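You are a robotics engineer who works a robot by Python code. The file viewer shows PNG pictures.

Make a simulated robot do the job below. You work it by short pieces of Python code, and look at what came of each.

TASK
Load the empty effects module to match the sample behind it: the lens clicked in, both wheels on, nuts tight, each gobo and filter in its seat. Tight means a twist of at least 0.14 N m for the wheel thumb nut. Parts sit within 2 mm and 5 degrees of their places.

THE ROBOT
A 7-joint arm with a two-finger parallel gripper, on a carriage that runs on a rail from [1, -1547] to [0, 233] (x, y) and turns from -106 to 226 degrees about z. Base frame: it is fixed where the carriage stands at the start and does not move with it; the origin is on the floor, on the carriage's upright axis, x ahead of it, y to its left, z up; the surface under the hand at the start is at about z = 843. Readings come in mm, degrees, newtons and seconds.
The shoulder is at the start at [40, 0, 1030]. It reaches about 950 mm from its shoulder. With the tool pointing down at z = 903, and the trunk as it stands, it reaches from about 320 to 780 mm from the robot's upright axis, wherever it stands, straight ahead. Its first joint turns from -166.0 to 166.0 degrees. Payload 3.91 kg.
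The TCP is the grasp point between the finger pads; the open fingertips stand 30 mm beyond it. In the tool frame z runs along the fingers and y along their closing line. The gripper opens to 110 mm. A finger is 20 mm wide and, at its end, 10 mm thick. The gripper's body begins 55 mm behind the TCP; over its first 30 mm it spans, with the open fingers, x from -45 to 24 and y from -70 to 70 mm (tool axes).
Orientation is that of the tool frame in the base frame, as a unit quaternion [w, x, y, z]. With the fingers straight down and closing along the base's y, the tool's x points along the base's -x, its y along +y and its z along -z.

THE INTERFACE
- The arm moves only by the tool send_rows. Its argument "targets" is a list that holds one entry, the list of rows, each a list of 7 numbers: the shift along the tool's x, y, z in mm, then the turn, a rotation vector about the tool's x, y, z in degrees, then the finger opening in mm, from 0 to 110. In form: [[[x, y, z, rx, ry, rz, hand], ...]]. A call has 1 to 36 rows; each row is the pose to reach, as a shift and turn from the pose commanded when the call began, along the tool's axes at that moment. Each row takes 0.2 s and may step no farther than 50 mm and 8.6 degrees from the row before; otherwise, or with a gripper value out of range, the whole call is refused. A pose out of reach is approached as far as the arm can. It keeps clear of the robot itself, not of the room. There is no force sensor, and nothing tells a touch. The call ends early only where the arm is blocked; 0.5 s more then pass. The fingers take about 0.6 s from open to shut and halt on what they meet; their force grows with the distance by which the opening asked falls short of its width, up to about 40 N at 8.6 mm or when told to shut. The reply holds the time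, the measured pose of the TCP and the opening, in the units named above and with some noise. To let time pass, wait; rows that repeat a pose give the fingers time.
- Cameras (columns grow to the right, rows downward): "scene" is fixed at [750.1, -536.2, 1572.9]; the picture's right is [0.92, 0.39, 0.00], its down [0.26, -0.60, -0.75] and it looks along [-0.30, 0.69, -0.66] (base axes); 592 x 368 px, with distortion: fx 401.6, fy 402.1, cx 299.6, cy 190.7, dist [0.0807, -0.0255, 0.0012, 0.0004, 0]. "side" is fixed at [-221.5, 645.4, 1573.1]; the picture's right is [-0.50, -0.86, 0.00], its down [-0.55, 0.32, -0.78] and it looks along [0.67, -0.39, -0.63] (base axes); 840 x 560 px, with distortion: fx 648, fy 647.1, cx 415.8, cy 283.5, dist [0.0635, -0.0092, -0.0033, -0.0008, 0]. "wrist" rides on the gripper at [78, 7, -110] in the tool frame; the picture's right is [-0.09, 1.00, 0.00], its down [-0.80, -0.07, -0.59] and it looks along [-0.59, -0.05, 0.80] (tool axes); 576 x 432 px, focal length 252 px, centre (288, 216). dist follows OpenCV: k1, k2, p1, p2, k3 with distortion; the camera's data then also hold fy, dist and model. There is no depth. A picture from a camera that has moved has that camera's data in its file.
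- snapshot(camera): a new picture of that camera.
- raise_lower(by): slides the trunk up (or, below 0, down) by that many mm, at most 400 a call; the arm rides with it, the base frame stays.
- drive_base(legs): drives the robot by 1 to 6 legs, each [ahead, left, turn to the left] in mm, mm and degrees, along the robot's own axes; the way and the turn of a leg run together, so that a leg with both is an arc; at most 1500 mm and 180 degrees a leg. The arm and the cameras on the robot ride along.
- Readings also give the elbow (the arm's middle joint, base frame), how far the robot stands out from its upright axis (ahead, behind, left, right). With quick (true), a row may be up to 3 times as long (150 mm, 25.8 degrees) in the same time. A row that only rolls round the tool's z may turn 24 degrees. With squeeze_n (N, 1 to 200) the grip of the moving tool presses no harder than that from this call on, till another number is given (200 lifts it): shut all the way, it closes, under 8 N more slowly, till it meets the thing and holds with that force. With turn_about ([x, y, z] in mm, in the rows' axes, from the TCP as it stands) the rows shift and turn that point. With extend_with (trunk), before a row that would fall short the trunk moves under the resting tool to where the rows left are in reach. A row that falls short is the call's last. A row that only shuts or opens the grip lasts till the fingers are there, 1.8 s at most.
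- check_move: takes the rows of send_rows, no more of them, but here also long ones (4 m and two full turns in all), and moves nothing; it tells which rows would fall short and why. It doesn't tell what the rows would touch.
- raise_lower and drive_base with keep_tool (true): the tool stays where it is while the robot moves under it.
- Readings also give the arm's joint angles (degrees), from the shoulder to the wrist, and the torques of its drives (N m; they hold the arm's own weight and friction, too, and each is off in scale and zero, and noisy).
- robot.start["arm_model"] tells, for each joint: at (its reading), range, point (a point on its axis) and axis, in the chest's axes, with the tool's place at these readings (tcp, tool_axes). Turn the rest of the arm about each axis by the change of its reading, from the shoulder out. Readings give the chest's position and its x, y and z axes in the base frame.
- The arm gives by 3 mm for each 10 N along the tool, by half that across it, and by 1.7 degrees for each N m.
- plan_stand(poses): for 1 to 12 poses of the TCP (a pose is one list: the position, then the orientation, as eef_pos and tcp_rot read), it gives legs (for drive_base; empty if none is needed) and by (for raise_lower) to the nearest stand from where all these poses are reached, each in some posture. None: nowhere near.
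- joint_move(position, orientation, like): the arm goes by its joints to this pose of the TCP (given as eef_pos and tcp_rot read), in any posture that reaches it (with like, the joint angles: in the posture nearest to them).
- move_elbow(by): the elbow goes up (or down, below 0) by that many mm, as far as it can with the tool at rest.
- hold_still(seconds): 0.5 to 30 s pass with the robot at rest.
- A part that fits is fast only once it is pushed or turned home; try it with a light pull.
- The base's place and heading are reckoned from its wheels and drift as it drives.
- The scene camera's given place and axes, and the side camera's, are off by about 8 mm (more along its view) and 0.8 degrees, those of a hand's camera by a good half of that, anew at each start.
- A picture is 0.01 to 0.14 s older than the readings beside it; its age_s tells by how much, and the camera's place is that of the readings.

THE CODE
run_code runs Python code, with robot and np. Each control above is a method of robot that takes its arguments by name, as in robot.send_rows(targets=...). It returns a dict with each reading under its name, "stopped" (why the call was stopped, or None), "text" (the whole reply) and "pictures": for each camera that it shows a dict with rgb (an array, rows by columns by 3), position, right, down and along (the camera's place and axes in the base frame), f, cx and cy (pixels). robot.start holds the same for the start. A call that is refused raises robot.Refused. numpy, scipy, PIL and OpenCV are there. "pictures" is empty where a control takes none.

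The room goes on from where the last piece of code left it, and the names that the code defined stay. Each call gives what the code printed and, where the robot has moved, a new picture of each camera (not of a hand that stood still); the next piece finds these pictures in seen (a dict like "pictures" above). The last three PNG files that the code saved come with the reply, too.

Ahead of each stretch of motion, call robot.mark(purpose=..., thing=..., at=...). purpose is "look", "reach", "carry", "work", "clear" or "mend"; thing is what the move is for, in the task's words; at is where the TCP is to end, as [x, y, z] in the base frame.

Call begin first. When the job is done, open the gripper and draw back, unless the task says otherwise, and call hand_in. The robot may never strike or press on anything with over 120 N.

Request:
begin()

```text
The code runs in /workdir/runs/start0.
time_s: 0.0
eef_pos: [476.2, 119.4, 1118.3]
tcp_rot: [0.0, 0.0, 1.0, 0.001]
opening: 110.0
joint angles: [-16.9, 9.3, -1.8, 98.6, 0.3, 72.1, 15.0]
joint torques: [0.13, -14.19, -0.99, -8.97, 0.05, -0.02, 0.02]
elbow: [132.3, 28.0, 1398.5]
trunk travel left (down, up): [-475.0, 115.0]
robot x, y, heading: [-2.3, -2.1, -0.2]
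stands out: [525.0, 209.0, 443.0, 1757.0]
chest position: [1.2, 0.2, 1030.7]
chest axes: [[1.0, 0.0, 0.0], [0.0, 1.0, 0.0], [0.0, 0.0, 1.0]]
at 0 s; pictures: scene, wrist, side
```

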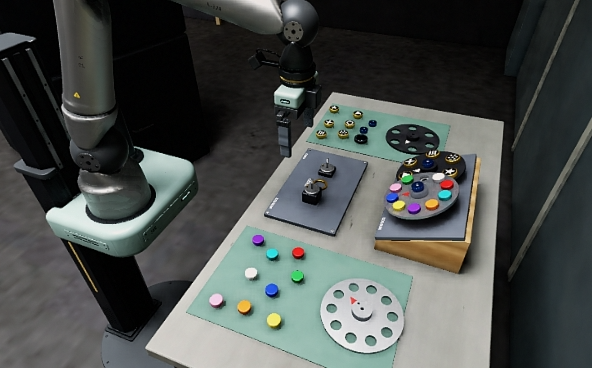

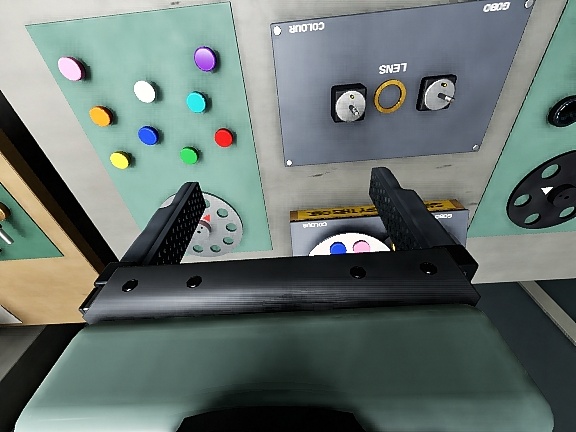

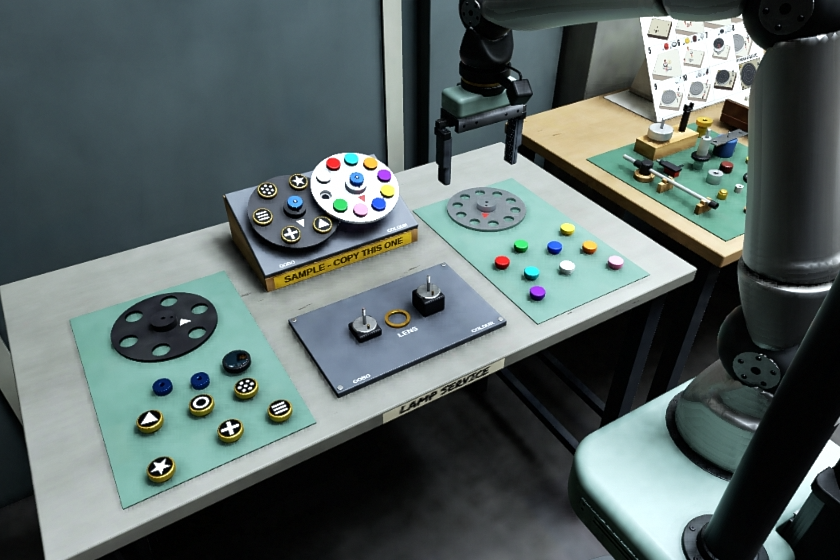

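```python
import numpy as np, cv2
from PIL import Image
print(robot.start.keys())
for k,v in robot.start.items():
    if k!='pictures': print(k, v)
P=robot.start['pictures']
for k,v in P.items():
    print(k,{a:(b if a!='rgb' else b.shape) for a,b in v.items()})
def crop(img,x0,y0,x1,y1,s,name):
    c=img[y0:y1,x0:x1]
    c=cv2.resize(c,None,fx=s,fy=s,interpolation=cv2.INTER_CUBIC)
    Image.fromarray(c).save(name)
crop(P['side']['rgb'],210,130,430,300,6,'a.png')
crop(P['side']['rgb'],60,260,330,510,5,'b.png')
crop(P['scene']['rgb'],360,130,490,280,8,'c.png')
```

```text
dict_keys(['stopped', 'text', 'time_s', 'eef_pos', 'tcp_rot', 'opening', 'joint angles', 'joint torques', 'elbow', 'trunk travel left (down, up)', 'robot x, y, heading', 'stands out', 'chest position', 'chest axes', 'pictures', 'arm_model'])
stopped None
text time_s: 0.0
eef_pos: [476.2, 119.4, 1118.3]
tcp_rot: [0.0, 0.0, 1.0, 0.001]
opening: 110.0
joint angles: [-16.9, 9.3, -1.8, 98.6, 0.3, 72.1, 15.0]
joint torques: [0.13, -14.19, -0.99, -8.97, 0.05, -0.02, 0.02]
elbow: [132.3, 28.0, 1398.5]
trunk travel left (down, up): [-475.0, 115.0]
robot x, y, heading: [-2.3, -2.1, -0.2]
stands out: [525.0, 209.0, 443.0, 1757.0]
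chest position: [1.2, 0.2, 1030.7]
chest axes: [[1.0, 0.0, 0.0], [0.0, 1.0, 0.0], [0.0, 0.0, 1.0]]
time_s 0.0
eef_pos [476.2, 119.4, 1118.3]
tcp_rot [0.0, 0.0, 1.0, 0.001]
opening 110.0
joint angles [-16.9, 9.3, -1.8, 98.6, 0.3, 72.1, 15.0]
joint torques [0.13, -14.19, -0.99, -8.97, 0.05, -0.02, 0.02]
elbow [132.3, 28.0, 1398.5]
trunk travel left (down, up) [-475.0, 115.0]
robot x, y, heading [-2.3, -2.1, -0.2]
stands out [525.0, 209.0, 443.0, 1757.0]
chest position [1.2, 0.2, 1030.7]
chest axes [[1.0, 0.0, 0.0], [0.0, 1.0, 0.0], [0.0, 0.0, 1.0]]
arm_model {'at': [-16.91, 9.33, -1.81, 98.58, 0.31, 72.1, 15.03], 'range': [[-164.0, 164.0], [-84.0, 118.0], [-147.0, 147.0], [2.0, 147.0], [-164.0, 164.0], [-115.0, 115.0], [-172.0, 172.0]], 'point': [[40.0, 0.0, -160.0], [40.0, 0.0, 0.0], [57.7, 5.4, 112.5], [135.0, 27.6, 368.8], [252.0, 59.3, 369.4], [477.0, 119.7, 294.1], [477.0, 119.6, 224.1]], 'axis': [[0.0, 0.0, -1.0], [-0.2908, 0.9568, 0.0], [0.1552, 0.0472, 0.9868], [-0.2609, 0.9654, -0.0051], [0.919, 0.2467, -0.3075], [-0.2593, 0.9658, 0.0], [0.0, 0.0, -1.0]], 'slides': [False, False, False, False, False, False, False], 'tcp': [477.0, 119.6, 89.1], 'tool_axes': [[-1.0, 0.0, 0.0], [0.0, 1.0, 0.0], [0.0, 0.0, -1.0]]}
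scene {'position': array([ 750.1, -536.2, 1572.9]), 'right': array([0.9193, 0.3935, 0.    ]), 'down': array([ 0.2584, -0.6037, -0.7542]), 'along': array([-0.2968,  0.6934, -0.6566]), 'f': 401.6, 'cx': 299.6, 'cy': 190.7, 'fy': 402.1, 'dist': array([ 0.0807, -0.0255,  0.0012,  0.0004,  0.    ]), 'model': 'radial', 'age_s': 0.052, 'rgb': (368, 592, 3)}
wrist {'position': array([ 399.2,  126.3, 1227.6]), 'right': array([8.740e-02, 9.962e-01, 8.000e-04]), 'down': array([ 0.8006, -0.0707,  0.595 ]), 'along': array([ 0.5928, -0.0513, -0.8037]), 'f': 251.6, 'cx': 288.0, 'cy': 216.0, 'age_s': 0.043, 'rgb': (432, 576, 3)}
side {'position': array([-221.5,  645.4, 1573.1]), 'right': array([-0.5034, -0.8641,  0.    ]), 'down': array([-0.5454,  0.3177, -0.7756]), 'along': array([ 0.6702, -0.3904, -0.6312]), 'f': 648.0, 'cx': 415.8, 'cy': 283.5, 'fy': 647.1, 'dist': array([ 0.0635, -0.0092, -0.0033, -0.0008,  0.    ]), 'model': 'radial', 'age_s': 0.028, 'rgb': (560, 840, 3)}
at 0 s; pictures: a.png, b.png, c.png
```

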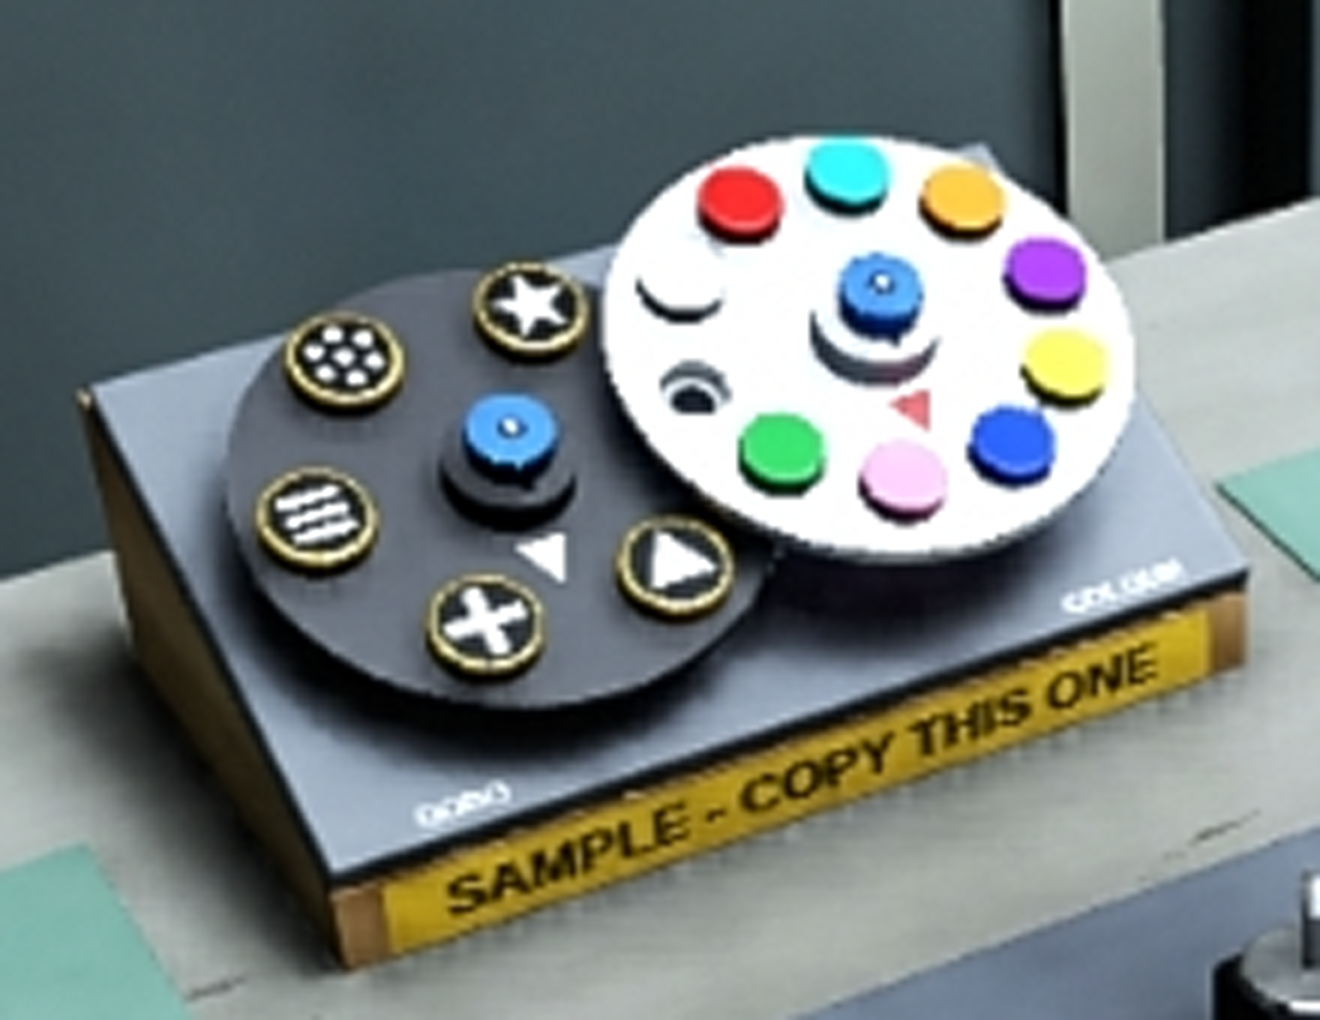

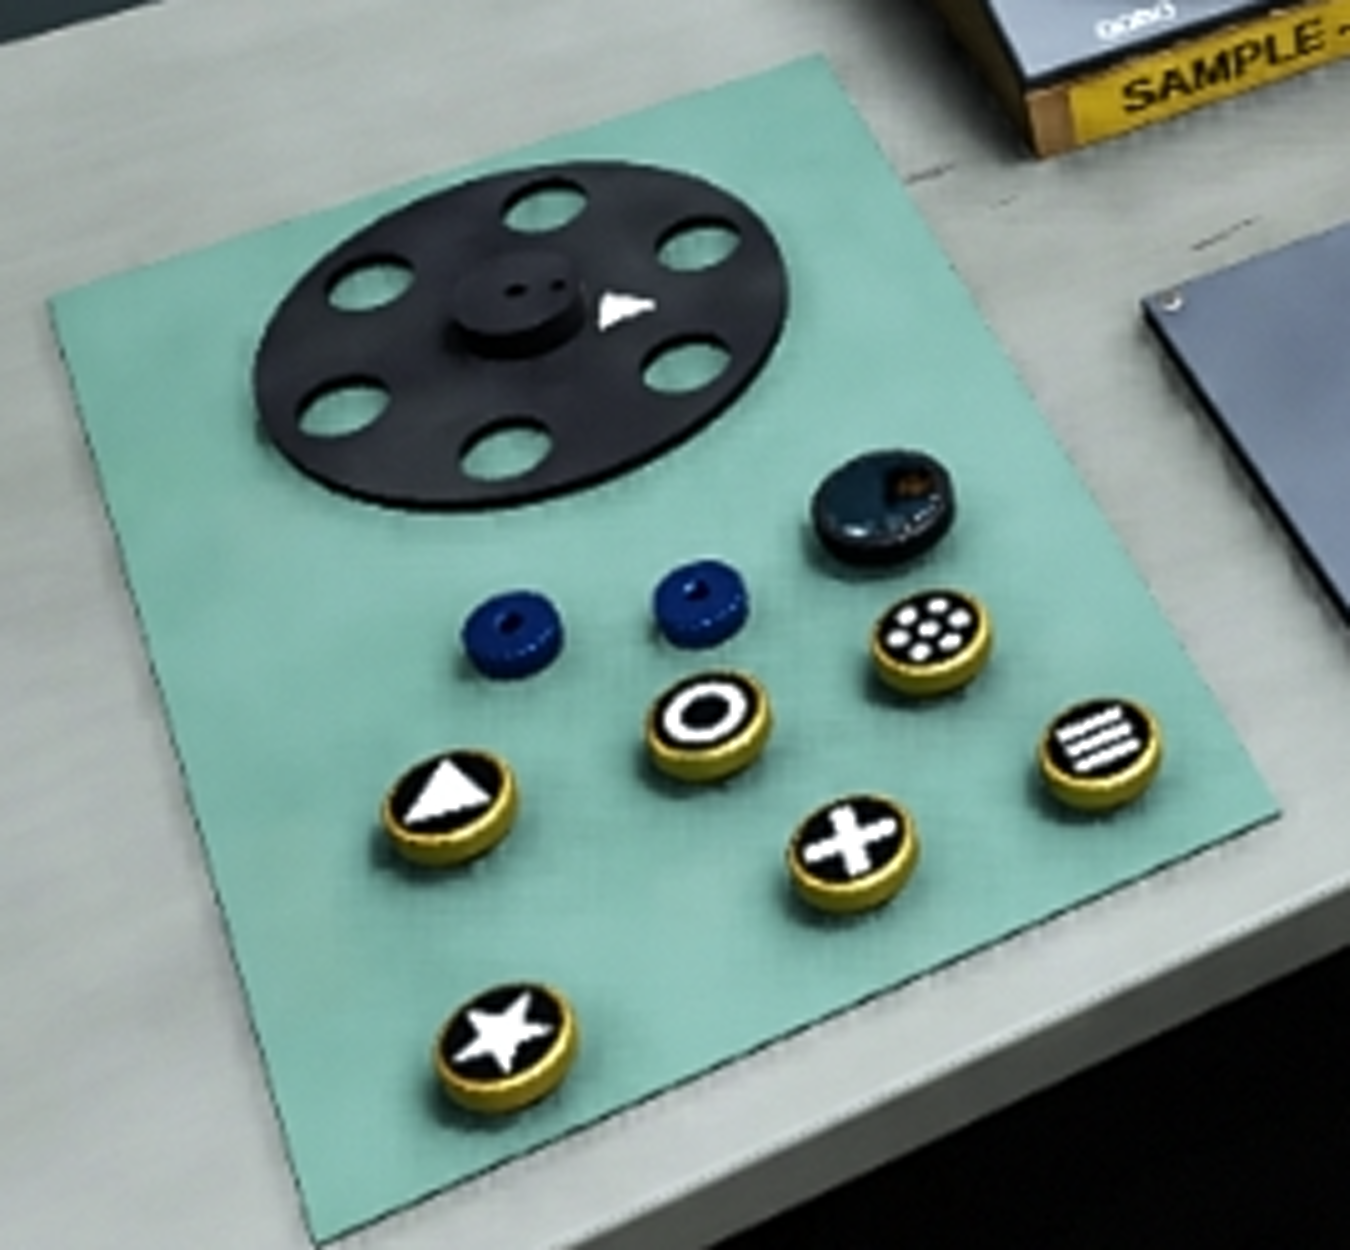

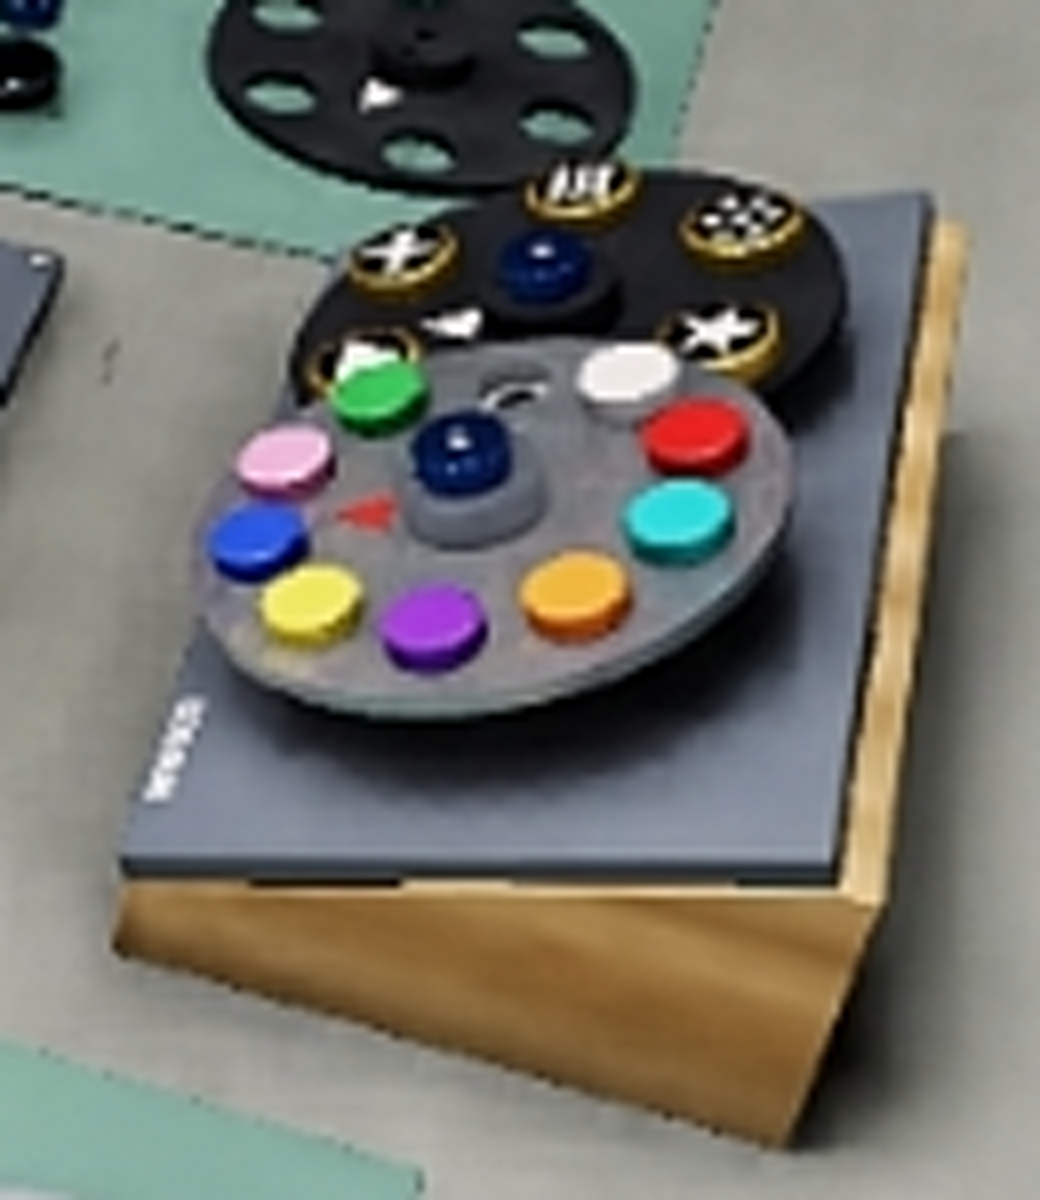

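```python
crop(P['side']['rgb'],280,250,520,400,6,'a.png')
crop(P['wrist']['rgb'],260,0,576,260,5,'b.png')
crop(P['side']['rgb'],410,170,660,330,6,'c.png')
```

```text
at 0 s; pictures: a.png, b.png, c.png
```

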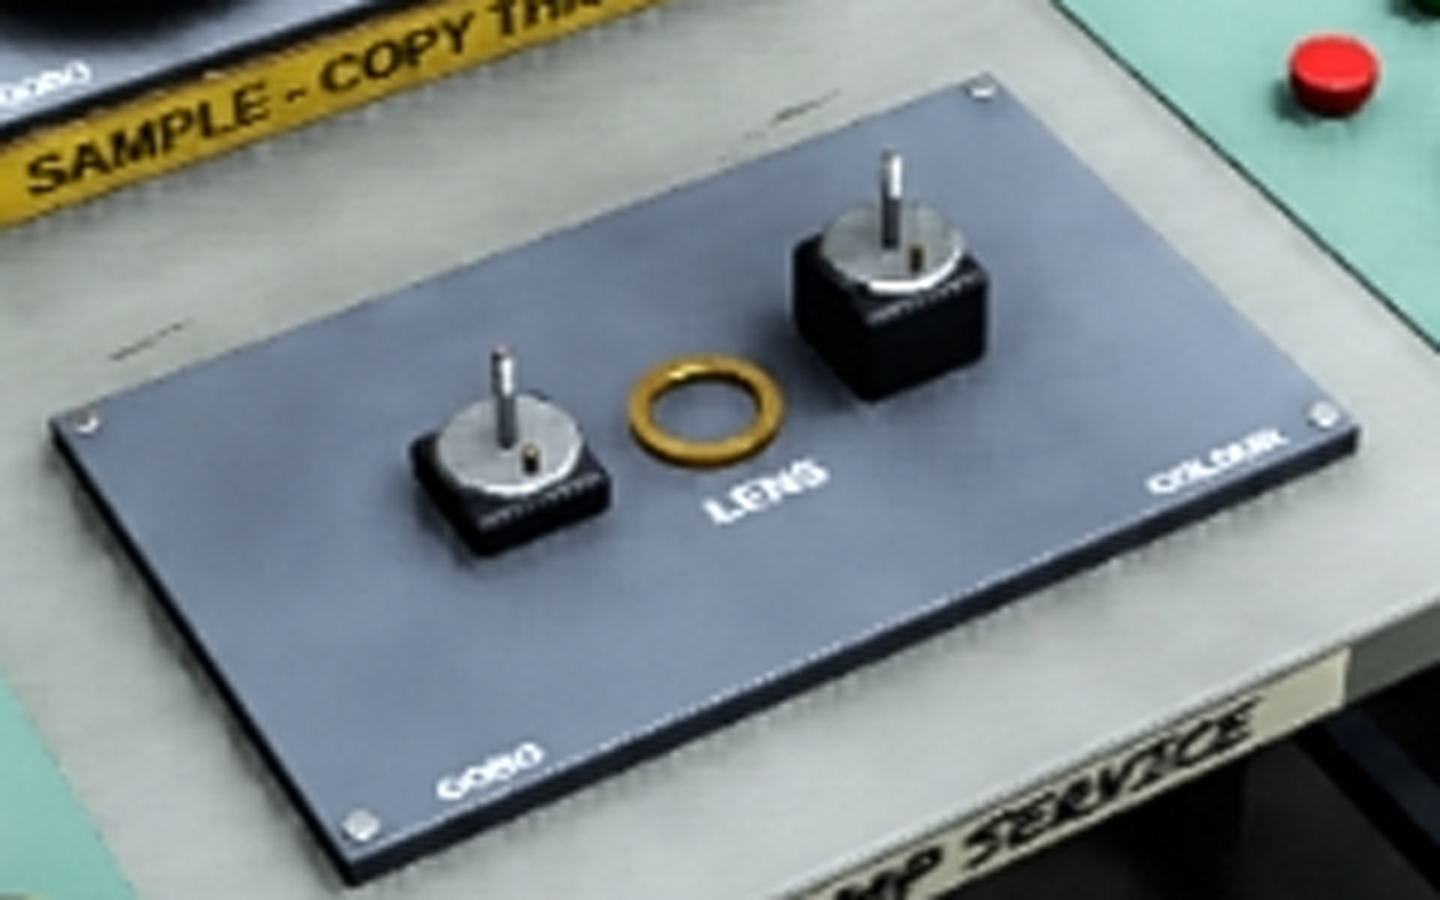

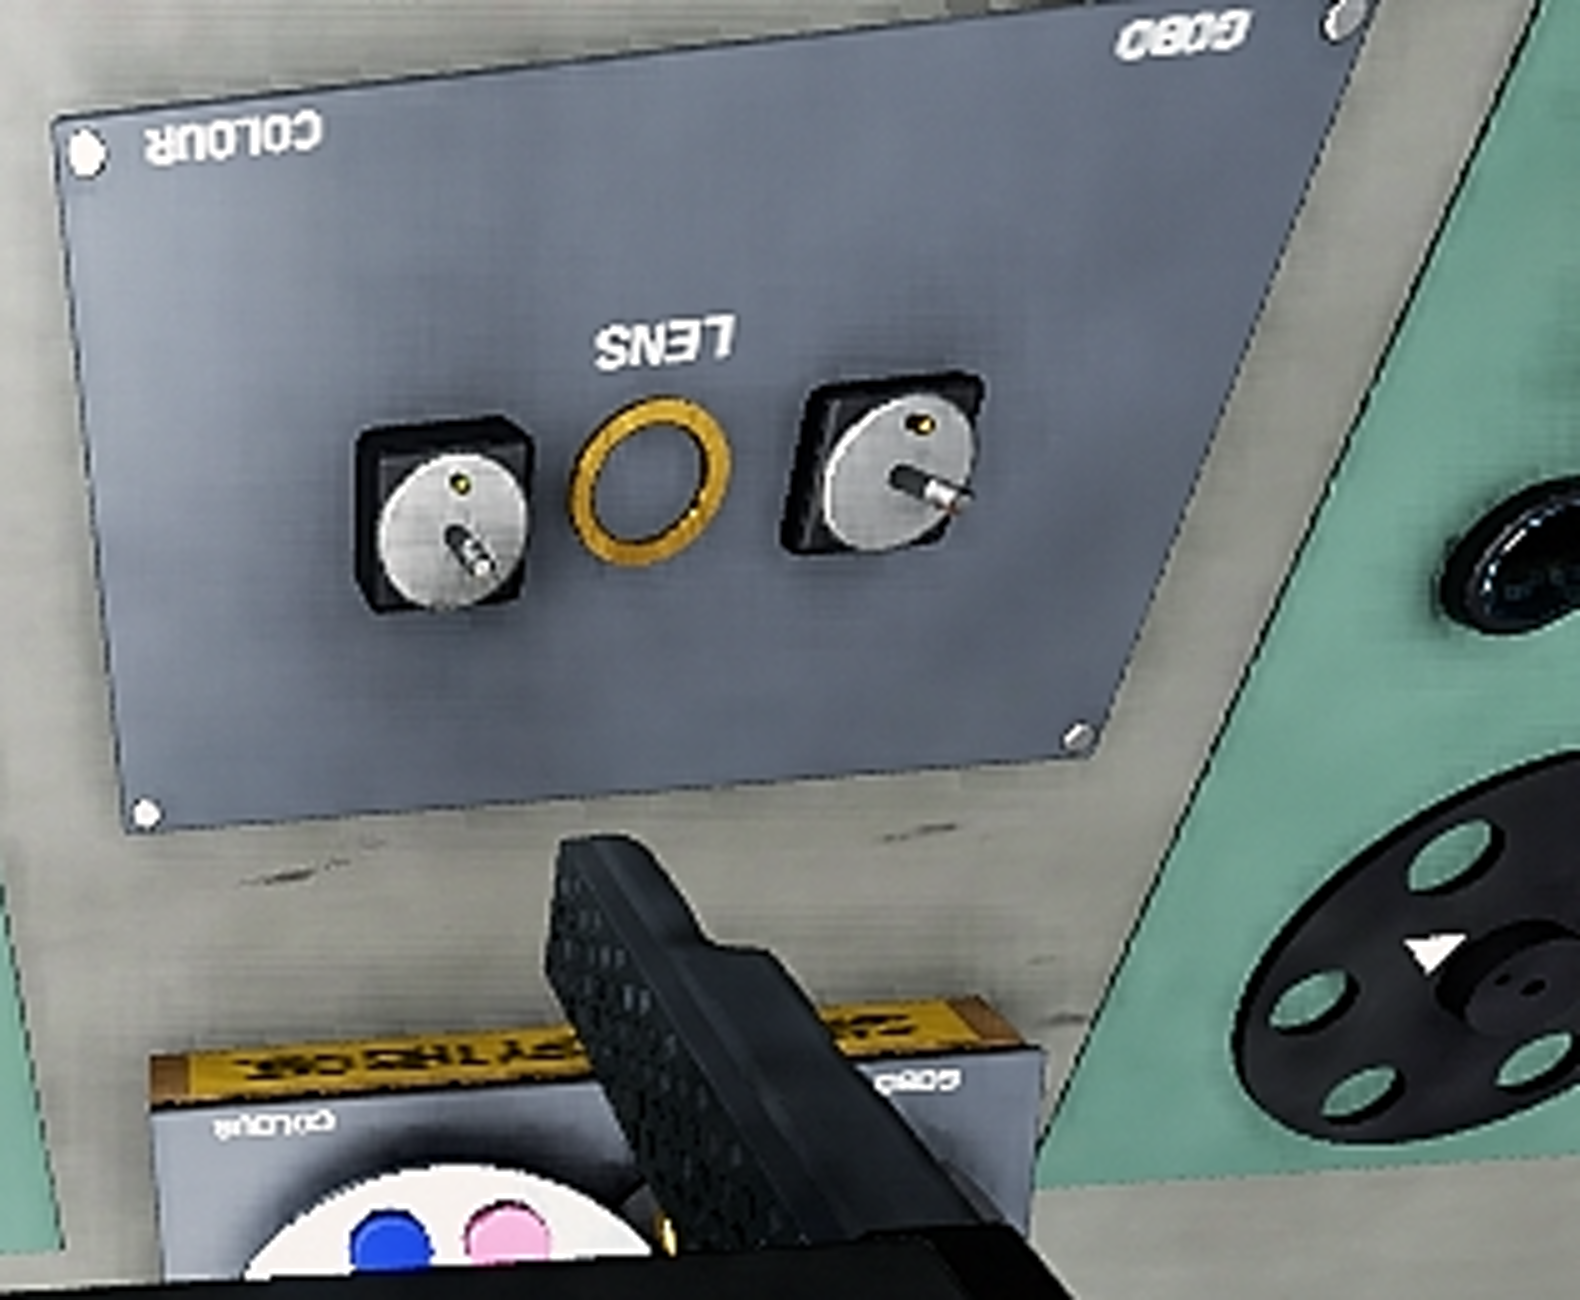

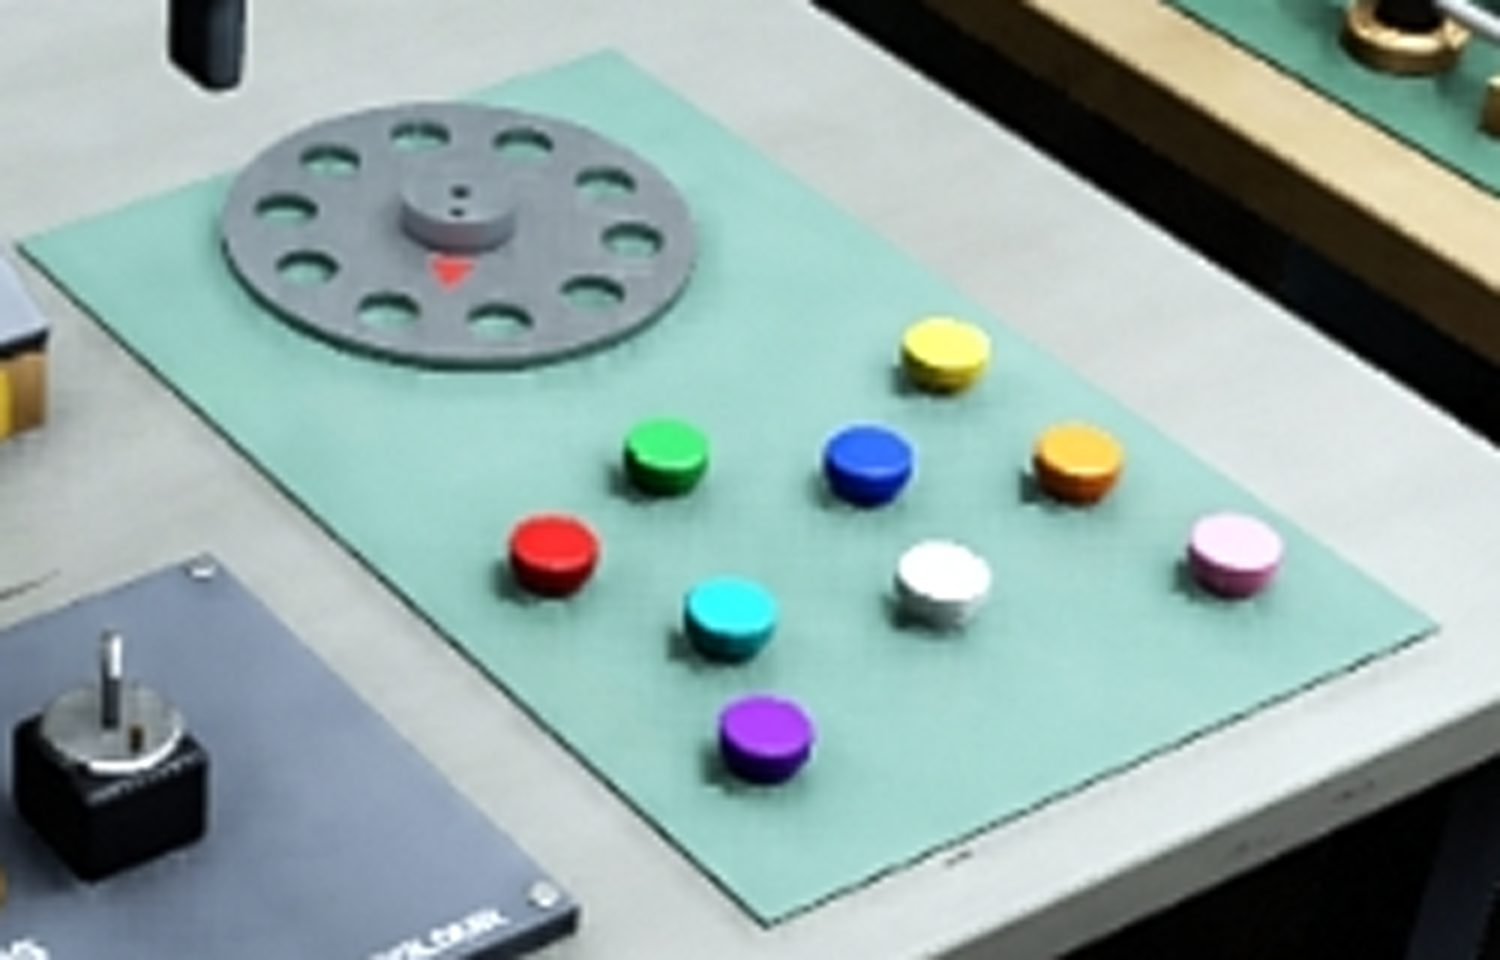

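```python
crop(P['scene']['rgb'],255,95,455,245,7,'a.png')
crop(P['scene']['rgb'],180,220,420,368,6,'b.png')
crop(P['wrist']['rgb'],20,0,290,270,5,'c.png')
```

```text
at 0 s; pictures: a.png, b.png, c.png
```

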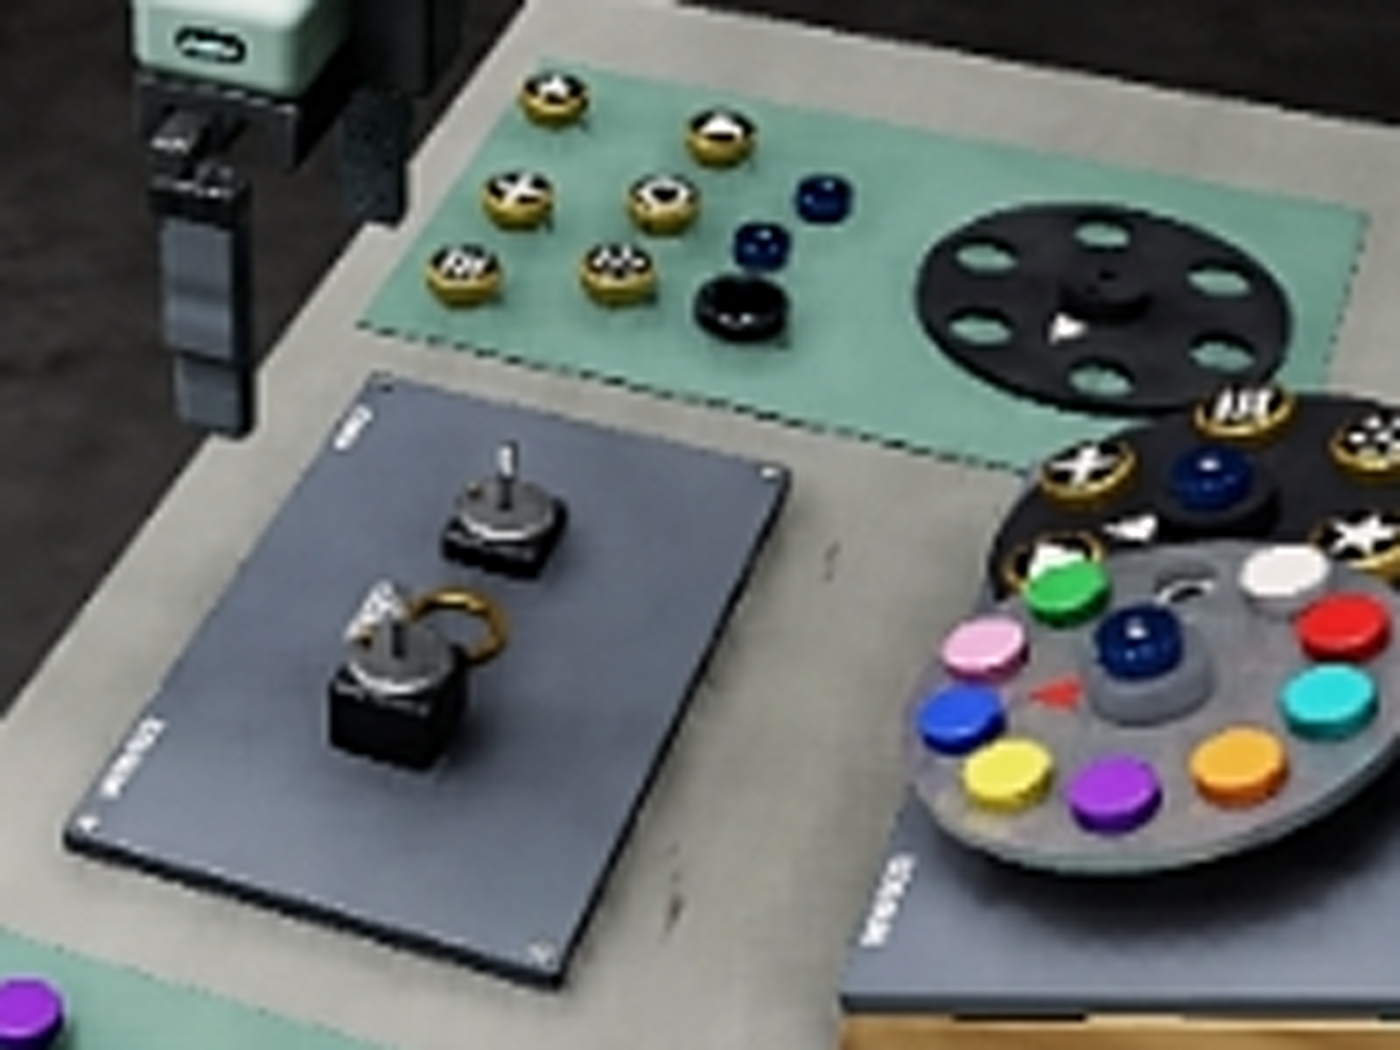

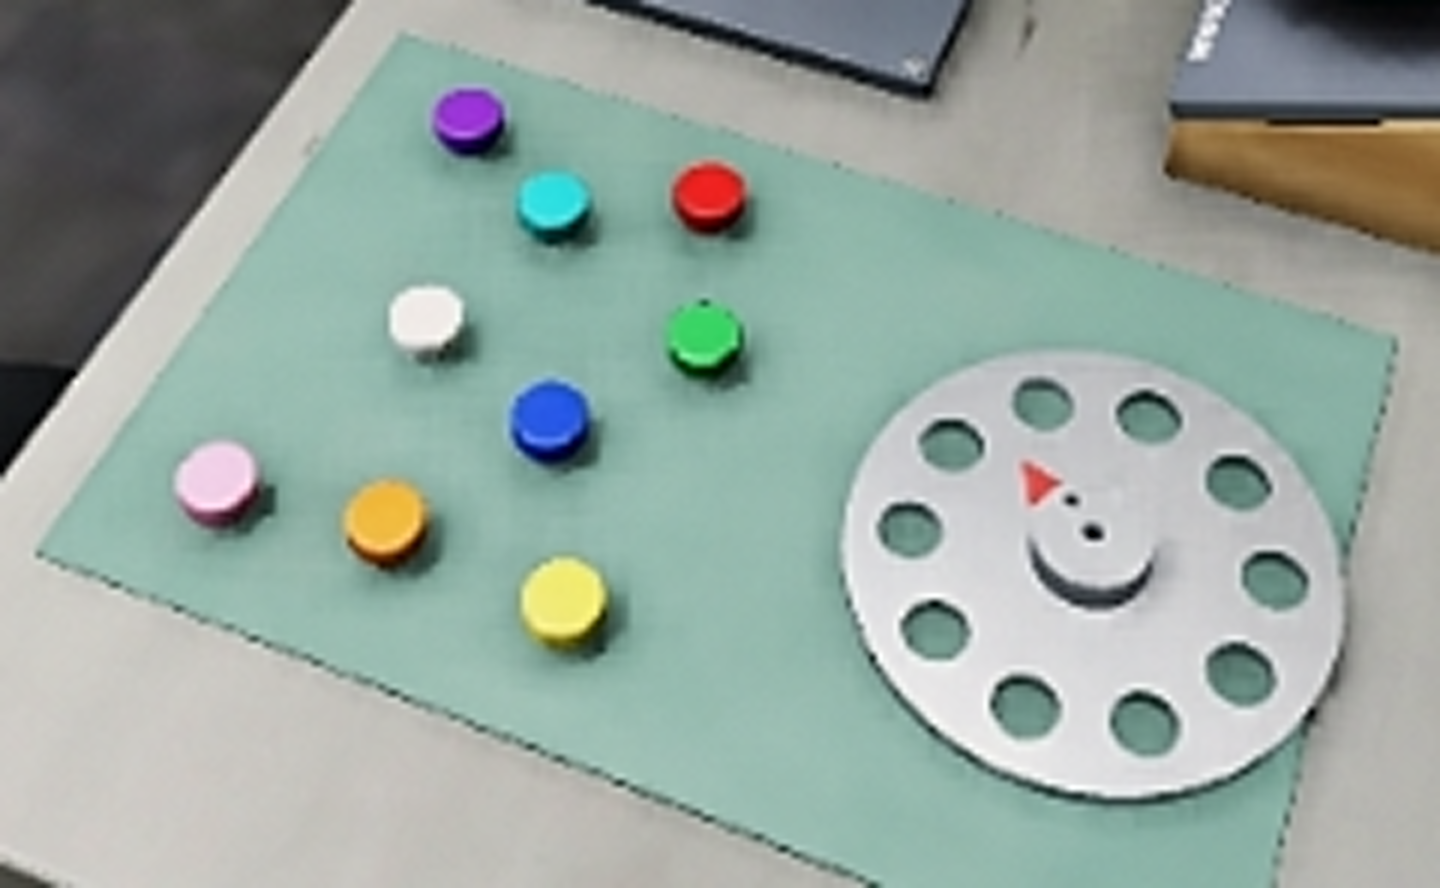

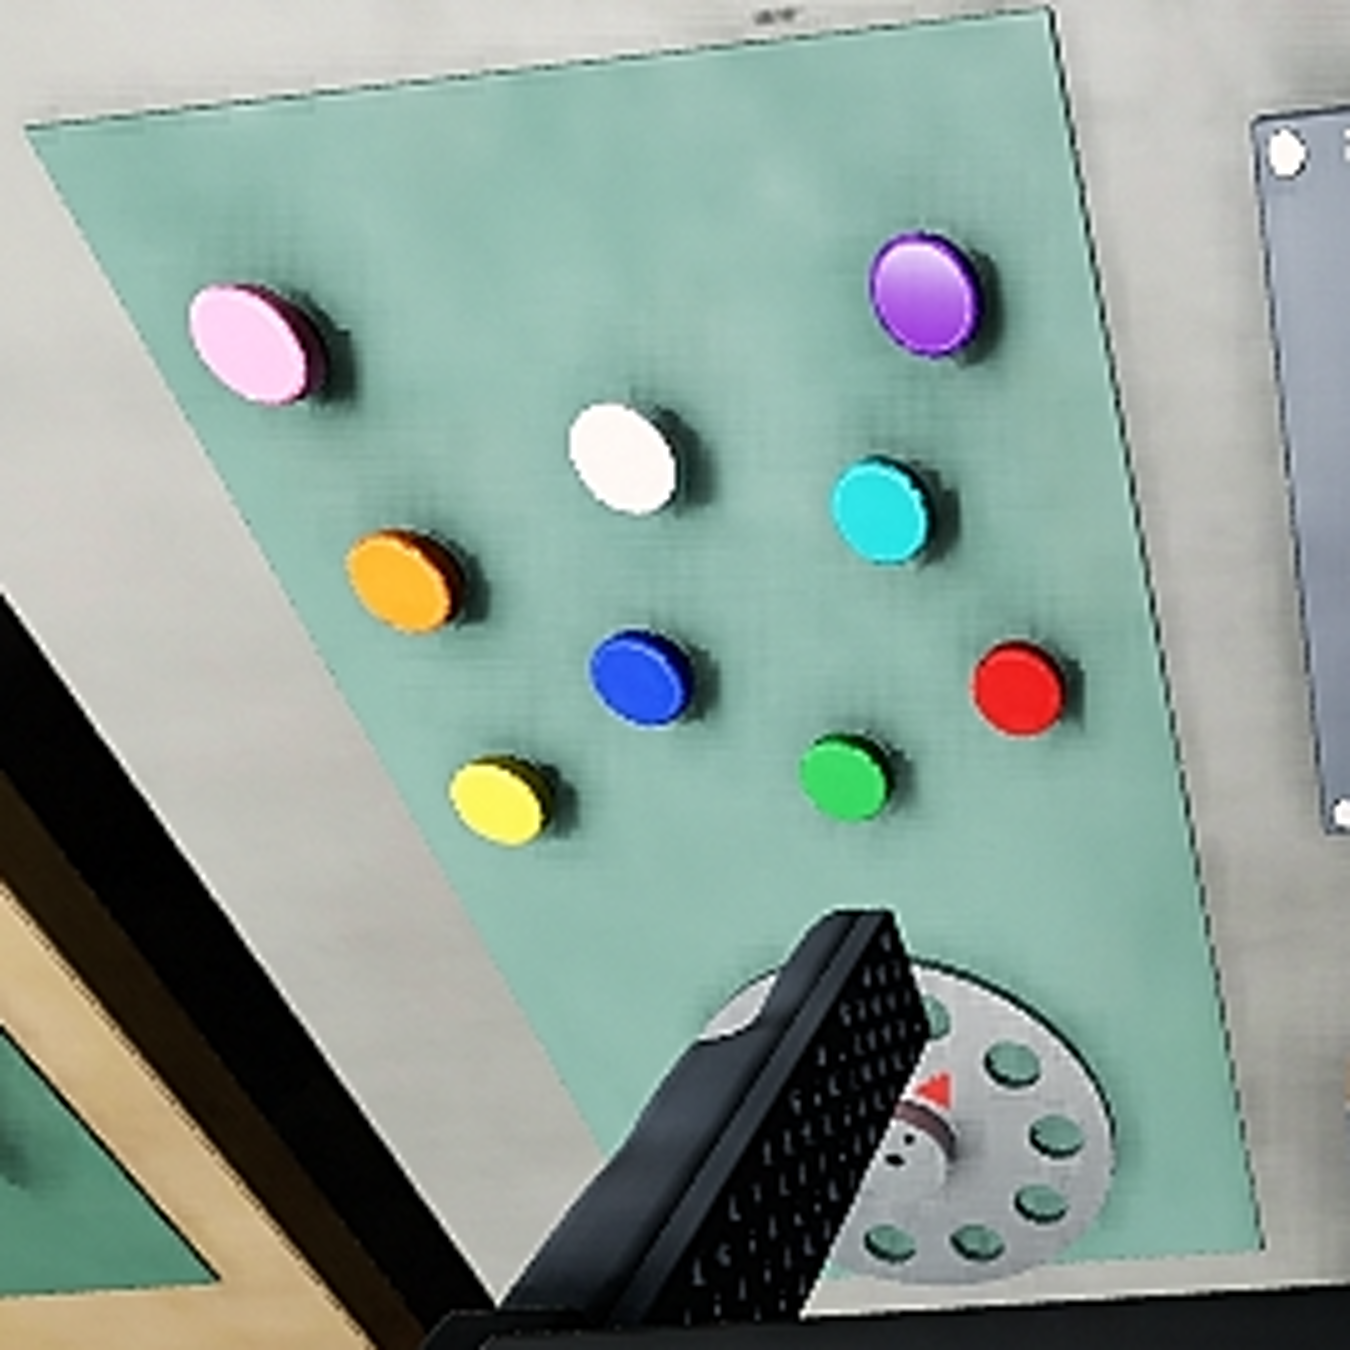

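```python
from scipy.spatial.transform import Rotation as Rot
from scipy.optimize import least_squares
import time, pickle
def avg(cam,n=8):
    ims=[];r=None;rs=[]
    for i in range(n):
        r=robot.snapshot(camera=cam); ims.append(r['pictures'][cam]['rgb'].astype(np.float32)); rs.append(r)
    p=dict(r['pictures'][cam]); p['rgb']=np.clip(np.mean(ims,0)+.5,0,255).astype(np.uint8); p['std']=float(np.std(ims,0).mean())
    p['rs']=[{k:v for k,v in x.items() if k!='pictures'} for x in rs]
    p['cams']=[{k:v for k,v in x['pictures'][cam].items() if k!='rgb'} for x in rs]
    return p
S0={c:avg(c) for c in ['scene','side','wrist']}
for c in S0: print(c,S0[c]['std'])
for r in S0['wrist']['rs']: print(r.get('time_s'),r.get('eef_pos'),r.get('tcp_rot'),r.get('opening'),r.get('joint angles'),r.get('joint torques'))
for r in S0['wrist']['cams']: print(r)
print(S0['wrist']['rs'][0])
```

```text
scene 0.6869007349014282
side 0.6992896199226379
wrist 4.694031238555908
None None None None None None
None None None None None None
None None None None None None
None None None None None None
None None None None None None
None None None None None None
None None None None None None
None None None None None None
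{'position': array([ 399.2,  126.3, 1227.6]), 'right': array([8.740e-02, 9.962e-01, 8.000e-04]), 'down': array([ 0.8006, -0.0707,  0.595 ]), 'along': array([ 0.5928, -0.0513, -0.8037]), 'f': 251.6, 'cx': 288.0, 'cy': 216.0, 'age_s': 0.043}
{'position': array([ 399.2,  126.3, 1227.6]), 'right': array([8.740e-02, 9.962e-01, 8.000e-04]), 'down': array([ 0.8006, -0.0707,  0.595 ]), 'along': array([ 0.5928, -0.0513, -0.8037]), 'f': 251.6, 'cx': 288.0, 'cy': 216.0, 'age_s': 0.043}
{'position': array([ 399.2,  126.3, 1227.6]), 'right': array([8.740e-02, 9.962e-01, 8.000e-04]), 'down': array([ 0.8006, -0.0707,  0.595 ]), 'along': array([ 0.5928, -0.0513, -0.8037]), 'f': 251.6, 'cx': 288.0, 'cy': 216.0, 'age_s': 0.043}
{'position': array([ 399.2,  126.3, 1227.6]), 'right': array([8.740e-02, 9.962e-01, 8.000e-04]), 'down': array([ 0.8006, -0.0707,  0.595 ]), 'along': array([ 0.5928, -0.0513, -0.8037]), 'f': 251.6, 'cx': 288.0, 'cy': 216.0, 'age_s': 0.043}
{'position': array([ 399.2,  126.3, 1227.6]), 'right': array([8.740e-02, 9.962e-01, 8.000e-04]), 'down': array([ 0.8006, -0.0707,  0.595 ]), 'along': array([ 0.5928, -0.0513, -0.8037]), 'f': 251.6, 'cx': 288.0, 'cy': 216.0, 'age_s': 0.043}
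{'position': array([ 399.2,  126.3, 1227.6]), 'right': array([8.740e-02, 9.962e-01, 8.000e-04]), 'down': array([ 0.8006, -0.0707,  0.595 ]), 'along': array([ 0.5928, -0.0513, -0.8037]), 'f': 251.6, 'cx': 288.0, 'cy': 216.0, 'age_s': 0.043}
{'position': array([ 399.2,  126.3, 1227.6]), 'right': array([8.740e-02, 9.962e-01, 8.000e-04]), 'down': array([ 0.8006, -0.0707,  0.595 ]), 'along': array([ 0.5928, -0.0513, -0.8037]), 'f': 251.6, 'cx': 288.0, 'cy': 216.0, 'age_s': 0.043}
{'position': array([ 399.2,  126.3, 1227.6]), 'right': array([8.740e-02, 9.962e-01, 8.000e-04]), 'down': array([ 0.8006, -0.0707,  0.595 ]), 'along': array([ 0.5928, -0.0513, -0.8037]), 'f': 251.6, 'cx': 288.0, 'cy': 216.0, 'age_s': 0.043}
{'stopped': None, 'text': 'taken', 'taken': ''}
at 0 s; pictures: none, as the robot has not moved
```

```python
def camR(p): 
    R=np.array([p['right'],p['down'],p['along']],float); U,_,Vt=np.linalg.svd(R); return U@Vt
def Kof(p): return np.array([[p['f'],0,p['cx']],[0,p.get('fy',p['f']),p['cy']],[0,0,1.]])
def proj(p,X):
    X=np.atleast_2d(np.asarray(X,float)); c=(X-p['position'])@camR(p).T
    x=c[:,0]/c[:,2]; y=c[:,1]/c[:,2]
    if 'dist' in p:
        k1,k2,p1,p2,k3=p['dist']; r2=x*x+y*y; d=1+k1*r2+k2*r2**2+k3*r2**3
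        x,y=x*d+2*p1*x*y+p2*(r2+2*x*x), y*d+p1*(r2+2*y*y)+2*p2*x*y
    return np.stack([p['f']*x+p['cx'],p.get('fy',p['f'])*y+p['cy']],1)
def ray(p,uv):
    uv=np.atleast_2d(np.asarray(uv,float))
    n=cv2.undistortPoints(uv.reshape(-1,1,2),Kof(p),np.array(p.get('dist',np.zeros(5)),float)).reshape(-1,2)
    d=np.c_[n,np.ones(len(n))]@camR(p); return d/np.linalg.norm(d,axis=1)[:,None]
def onz(p,uv,z):
    d=ray(p,uv); t=(z-p['position'][2])/d[:,2]; return p['position']+d*t[:,None]
def tri(obs):
    A=np.zeros((3,3));b=np.zeros(3)
    for p,uv in obs:
        d=ray(p,uv)[0]; M=np.eye(3)-np.outer(d,d); A+=M; b+=M@p['position']
    X=np.linalg.solve(A,b); return X,[np.round(proj(p,X)[0]-uv,1) for p,uv in obs]
def U(x0,y0,s): return lambda X,Y: np.array([x0+(X+.5)/s-.5,y0+(Y+.5)/s-.5])
sa=U(280,250,6); wb=U(260,0,5); sc=U(410,170,6); ca=U(255,95,7); cb=U(180,220,6); wc=U(20,0,5); sb=U(60,260,5)
pts={
'scr_fl':dict(side=sa(85,420),wrist=wb(1078,738),scene=ca(769,471)),
'scr_fr':dict(side=sa(982,90),wrist=wb(146,813),scene=ca(541,951)),
'scr_nr':dict(side=sa(1323,413),wrist=wb(87,153),scene=ca(88,823)),
'scr_nl':dict(side=sa(360,825),wrist=wb(1345,18),scene=ca(384,383)),
'ring':dict(side=sa(706,408),wrist=wb(651,481),scene=ca(452,625)),
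'gshaft':dict(side=sa(502,352),wrist=wb(960,499),scene=ca(507,447)),
'cshaft':dict(side=sa(891,157),wrist=wb(484,566)),
'gpin':dict(side=sa(531,453),wrist=wb(925,425)),
'cpin':dict(side=sa(917,250),wrist=wb(462,484)),
'purple':dict(side=sc(766,727),wrist=wc(924,294),scene=cb(469,115)),
'cyan':dict(side=sc(730,606),wrist=wc(880,511),scene=cb(553,199)),
'red':dict(side=sc(553,543),wrist=wc(1017,690),scene=cb(709,191)),
'white':dict(side=sc(943,570),wrist=wc(621,458),scene=cb(426,315)),
'green':dict(side=sc(666,446),wrist=wc(843,779),scene=cb(705,334)),
'blue':dict(side=sc(869,452),wrist=wc(637,679),scene=cb(550,415)),
'pink':dict(side=sc(1235,541),wrist=wc(249,344),scene=cb(217,477)),
'orange':dict(side=sc(1078,450),wrist=wc(400,582),scene=cb(386,516)),
'yellow':dict(side=sc(945,345),wrist=wc(497,802),scene=cb(563,596)),
'chole':dict(side=sc(460,191),wrist=wc(895,1159),scene=cb(1093,531)),
'cpinhole':dict(side=sc(457,211),wrist=wc(908,1139),scene=cb(1072,498)),
'ghole':dict(side=sb(514,290),wrist=wb(1533,987),scene=ca(1106,275)),
'gpinhole':dict(side=sb(557,285),wrist=wb(1502,980)),
'star':dict(side=sb(505,1035),scene=ca(553,89)),
'tri':dict(side=sb(449,797),scene=ca(720,128)),
'cross':dict(side=sb(851,842),scene=ca(517,190)),
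'ringg':dict(side=sb(706,712),scene=ca(663,193)),
'bars':dict(side=sb(1098,741),scene=ca(463,263)),
'dots':dict(side=sb(930,629),scene=ca(618,262)),
'nut1':dict(side=sb(511,623),scene=ca(823,190)),
'nut2':dict(side=sb(698,591),scene=ca(761,238)),
'lens':dict(side=sb(883,497),scene=ca(742,298)),
'm1a':dict(side=sc(768,925),wrist=wc(1050,8),scene=cb(402,33)),
'm1b':dict(side=sc(1440,626),wrist=wc(25,128),scene=cb(37,553)),
'm1c':dict(side=sc(17,245),wrist=wc(1264,1248),scene=cb(1397,340)),
'm2a':dict(side=sb(1281,813),scene=ca(357,324)),
'm2b':dict(side=sb(316,1245),scene=ca(540,60)),
'm2c':dict(side=sb(49,300),scene=ca(1368,213)),
}
np.set_printoptions(precision=2,suppress=True,linewidth=160)
for k,o in pts.items():
    X,e=tri([(S0[c],uv) for c,uv in o.items()]); print(k,X,e)
crop(S0['wrist']['rgb'],0,0,576,432,2.5,'a.png')
```

```text
scr_fl [561.69 412.27 853.69] [array([ 5. , -1.8]), array([ 9.5, -5.3]), array([3.1, 2.1])]
scr_fr [563.36 119.69 854.06] [array([ 4.9, -1.5]), array([ 3.9, -3.3]), array([3.1, 0.5])]
scr_nr [392.08 116.84 852.51] [array([ 5.1, -1. ]), array([ 2.2, -7.1]), array([4.4, 0.6])]
scr_nl [389.5  411.21 852.28] [array([ 4.8, -1. ]), array([ 12.2, -11.9]), array([3.6, 1.9])]
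ring [475.88 264.87 857.64] [array([ 5.1, -1.6]), array([ 6.5, -6.1]), array([3.4, 1.4])]
gshaft [475.86 324.16 903.29] [array([ 5.7, -1.1]), array([ 9.4, -7.2]), array([3.7, 1.6])]
cshaft [489.78 204.47 907.07] [array([1.6, 0.8]), array([1.6, 1.9])]
gpin [475.7  325.67 864.14] [array([1.2, 0.8]), array([1. , 1.4])]
cpin [476.13 203.47 883.13] [array([1.9, 0.8]), array([1.8, 2. ])]
purple [413.55  23.17 857.63] [array([ 4.9, -1. ]), array([ 1.3, -5.2]), array([4.3, 0.3])]
cyan [462.46  -2.35 858.65] [array([ 4.9, -0.9]), array([ 1.6, -3.8]), array([ 4.2, -0.1])]
red [514.65  24.28 858.68] [array([ 4.9, -1. ]), array([ 2.6, -3.1]), array([ 3.6, -0.1])]
white [444.02 -68.45 858.16] [array([ 4.8, -0.7]), array([ 0.6, -3.6]), array([ 4.6, -0.2])]
green [538.55 -36.64 857.72] [array([ 4.6, -0.8]), array([ 2.3, -2.3]), array([ 3.5, -0.4])]
blue [503.   -88.82 857.55] [array([ 4.7, -0.5]), array([ 1.2, -2.3]), array([ 4.2, -0.6])]
pink [ 410.87 -154.68  856.55] [array([ 4.9, -0.2]), array([-1.2, -3.2]), array([ 5.4, -0.4])]
orange [ 470.61 -145.75  857.02] [array([ 4.7, -0.2]), array([ 0.1, -2.4]), array([ 4.9, -0.7])]
yellow [ 537.45 -149.24  856.78] [array([ 4.6, -0.4]), array([ 1.3, -1.8]), array([ 4.4, -0.9])]
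chole [688.4  -62.45 862.11] [array([ 4.3, -0.5]), array([ 3. , -0.9]), array([ 2.5, -0.5])]
cpinhole [678.37 -53.98 862.84] [array([ 4.3, -0.7]), array([ 3.2, -1.1]), array([ 2.4, -0.4])]
ghole [662.72 596.36 863.28] [array([ 4.8, -1.9]), array([12.5, -4.1]), array([2.8, 2.6])]
gpinhole [679.31 590.22 845.12] [array([0.1, 0.2]), array([0.1, 0.2])]
star [366.98 671.45 866.74] [array([3.1, 2.1]), array([ 1.1, -0.8])]
tri [454.18 667.15 865.83] [array([2.1, 1.5]), array([ 0.8, -0.7])]
cross [382.86 577.85 865.05] [array([3.3, 2.2]), array([ 1.3, -0.9])]
ringg [447.63 599.2  866.2 ] [array([2.4, 1.7]), array([ 1. , -0.8])]
bars [382.16 508.25 865.1 ] [array([3.3, 2.1]), array([ 1.4, -0.9])]
dots [446.85 535.5  865.2 ] [array([2.4, 1.7]), array([ 1.1, -0.8])]
nut1 [514.57 637.91 861.39] [array([1.8, 1.4]), array([ 0.8, -0.6])]
nut2 [499.63 588.06 860.6 ] [array([2.3, 1.7]), array([ 1. , -0.8])]
lens [507.03 530.49 863.78] [array([2. , 1.4]), array([ 0.9, -0.7])]
m1a [360.02  63.74 841.91] [array([ 4.6, -1.2]), array([ 1.1, -7.7]), array([4.3, 0.8])]
m1b [ 363.  -195.3  839.9] [array([ 4.8, -0.2]), array([-2.3, -3.6]), array([ 5.6, -0.2])]
m1c [765.42  69.28 841.98] [array([ 3.9, -1.1]), array([ 3.7, -1. ]), array([1.6, 0.6])]
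m2a [346.8  469.41 846.64] [array([4.1, 2.4]), array([ 1.8, -1. ])]
m2b [342.08 724.76 850.8 ] [array([3.5, 2.3]), array([ 1.1, -0.9])]
m2c [751.83 732.89 847.67] [array([-0.3, -0.2]), array([-0.1,  0.1])]
at 0 s; pictures: a.png
```

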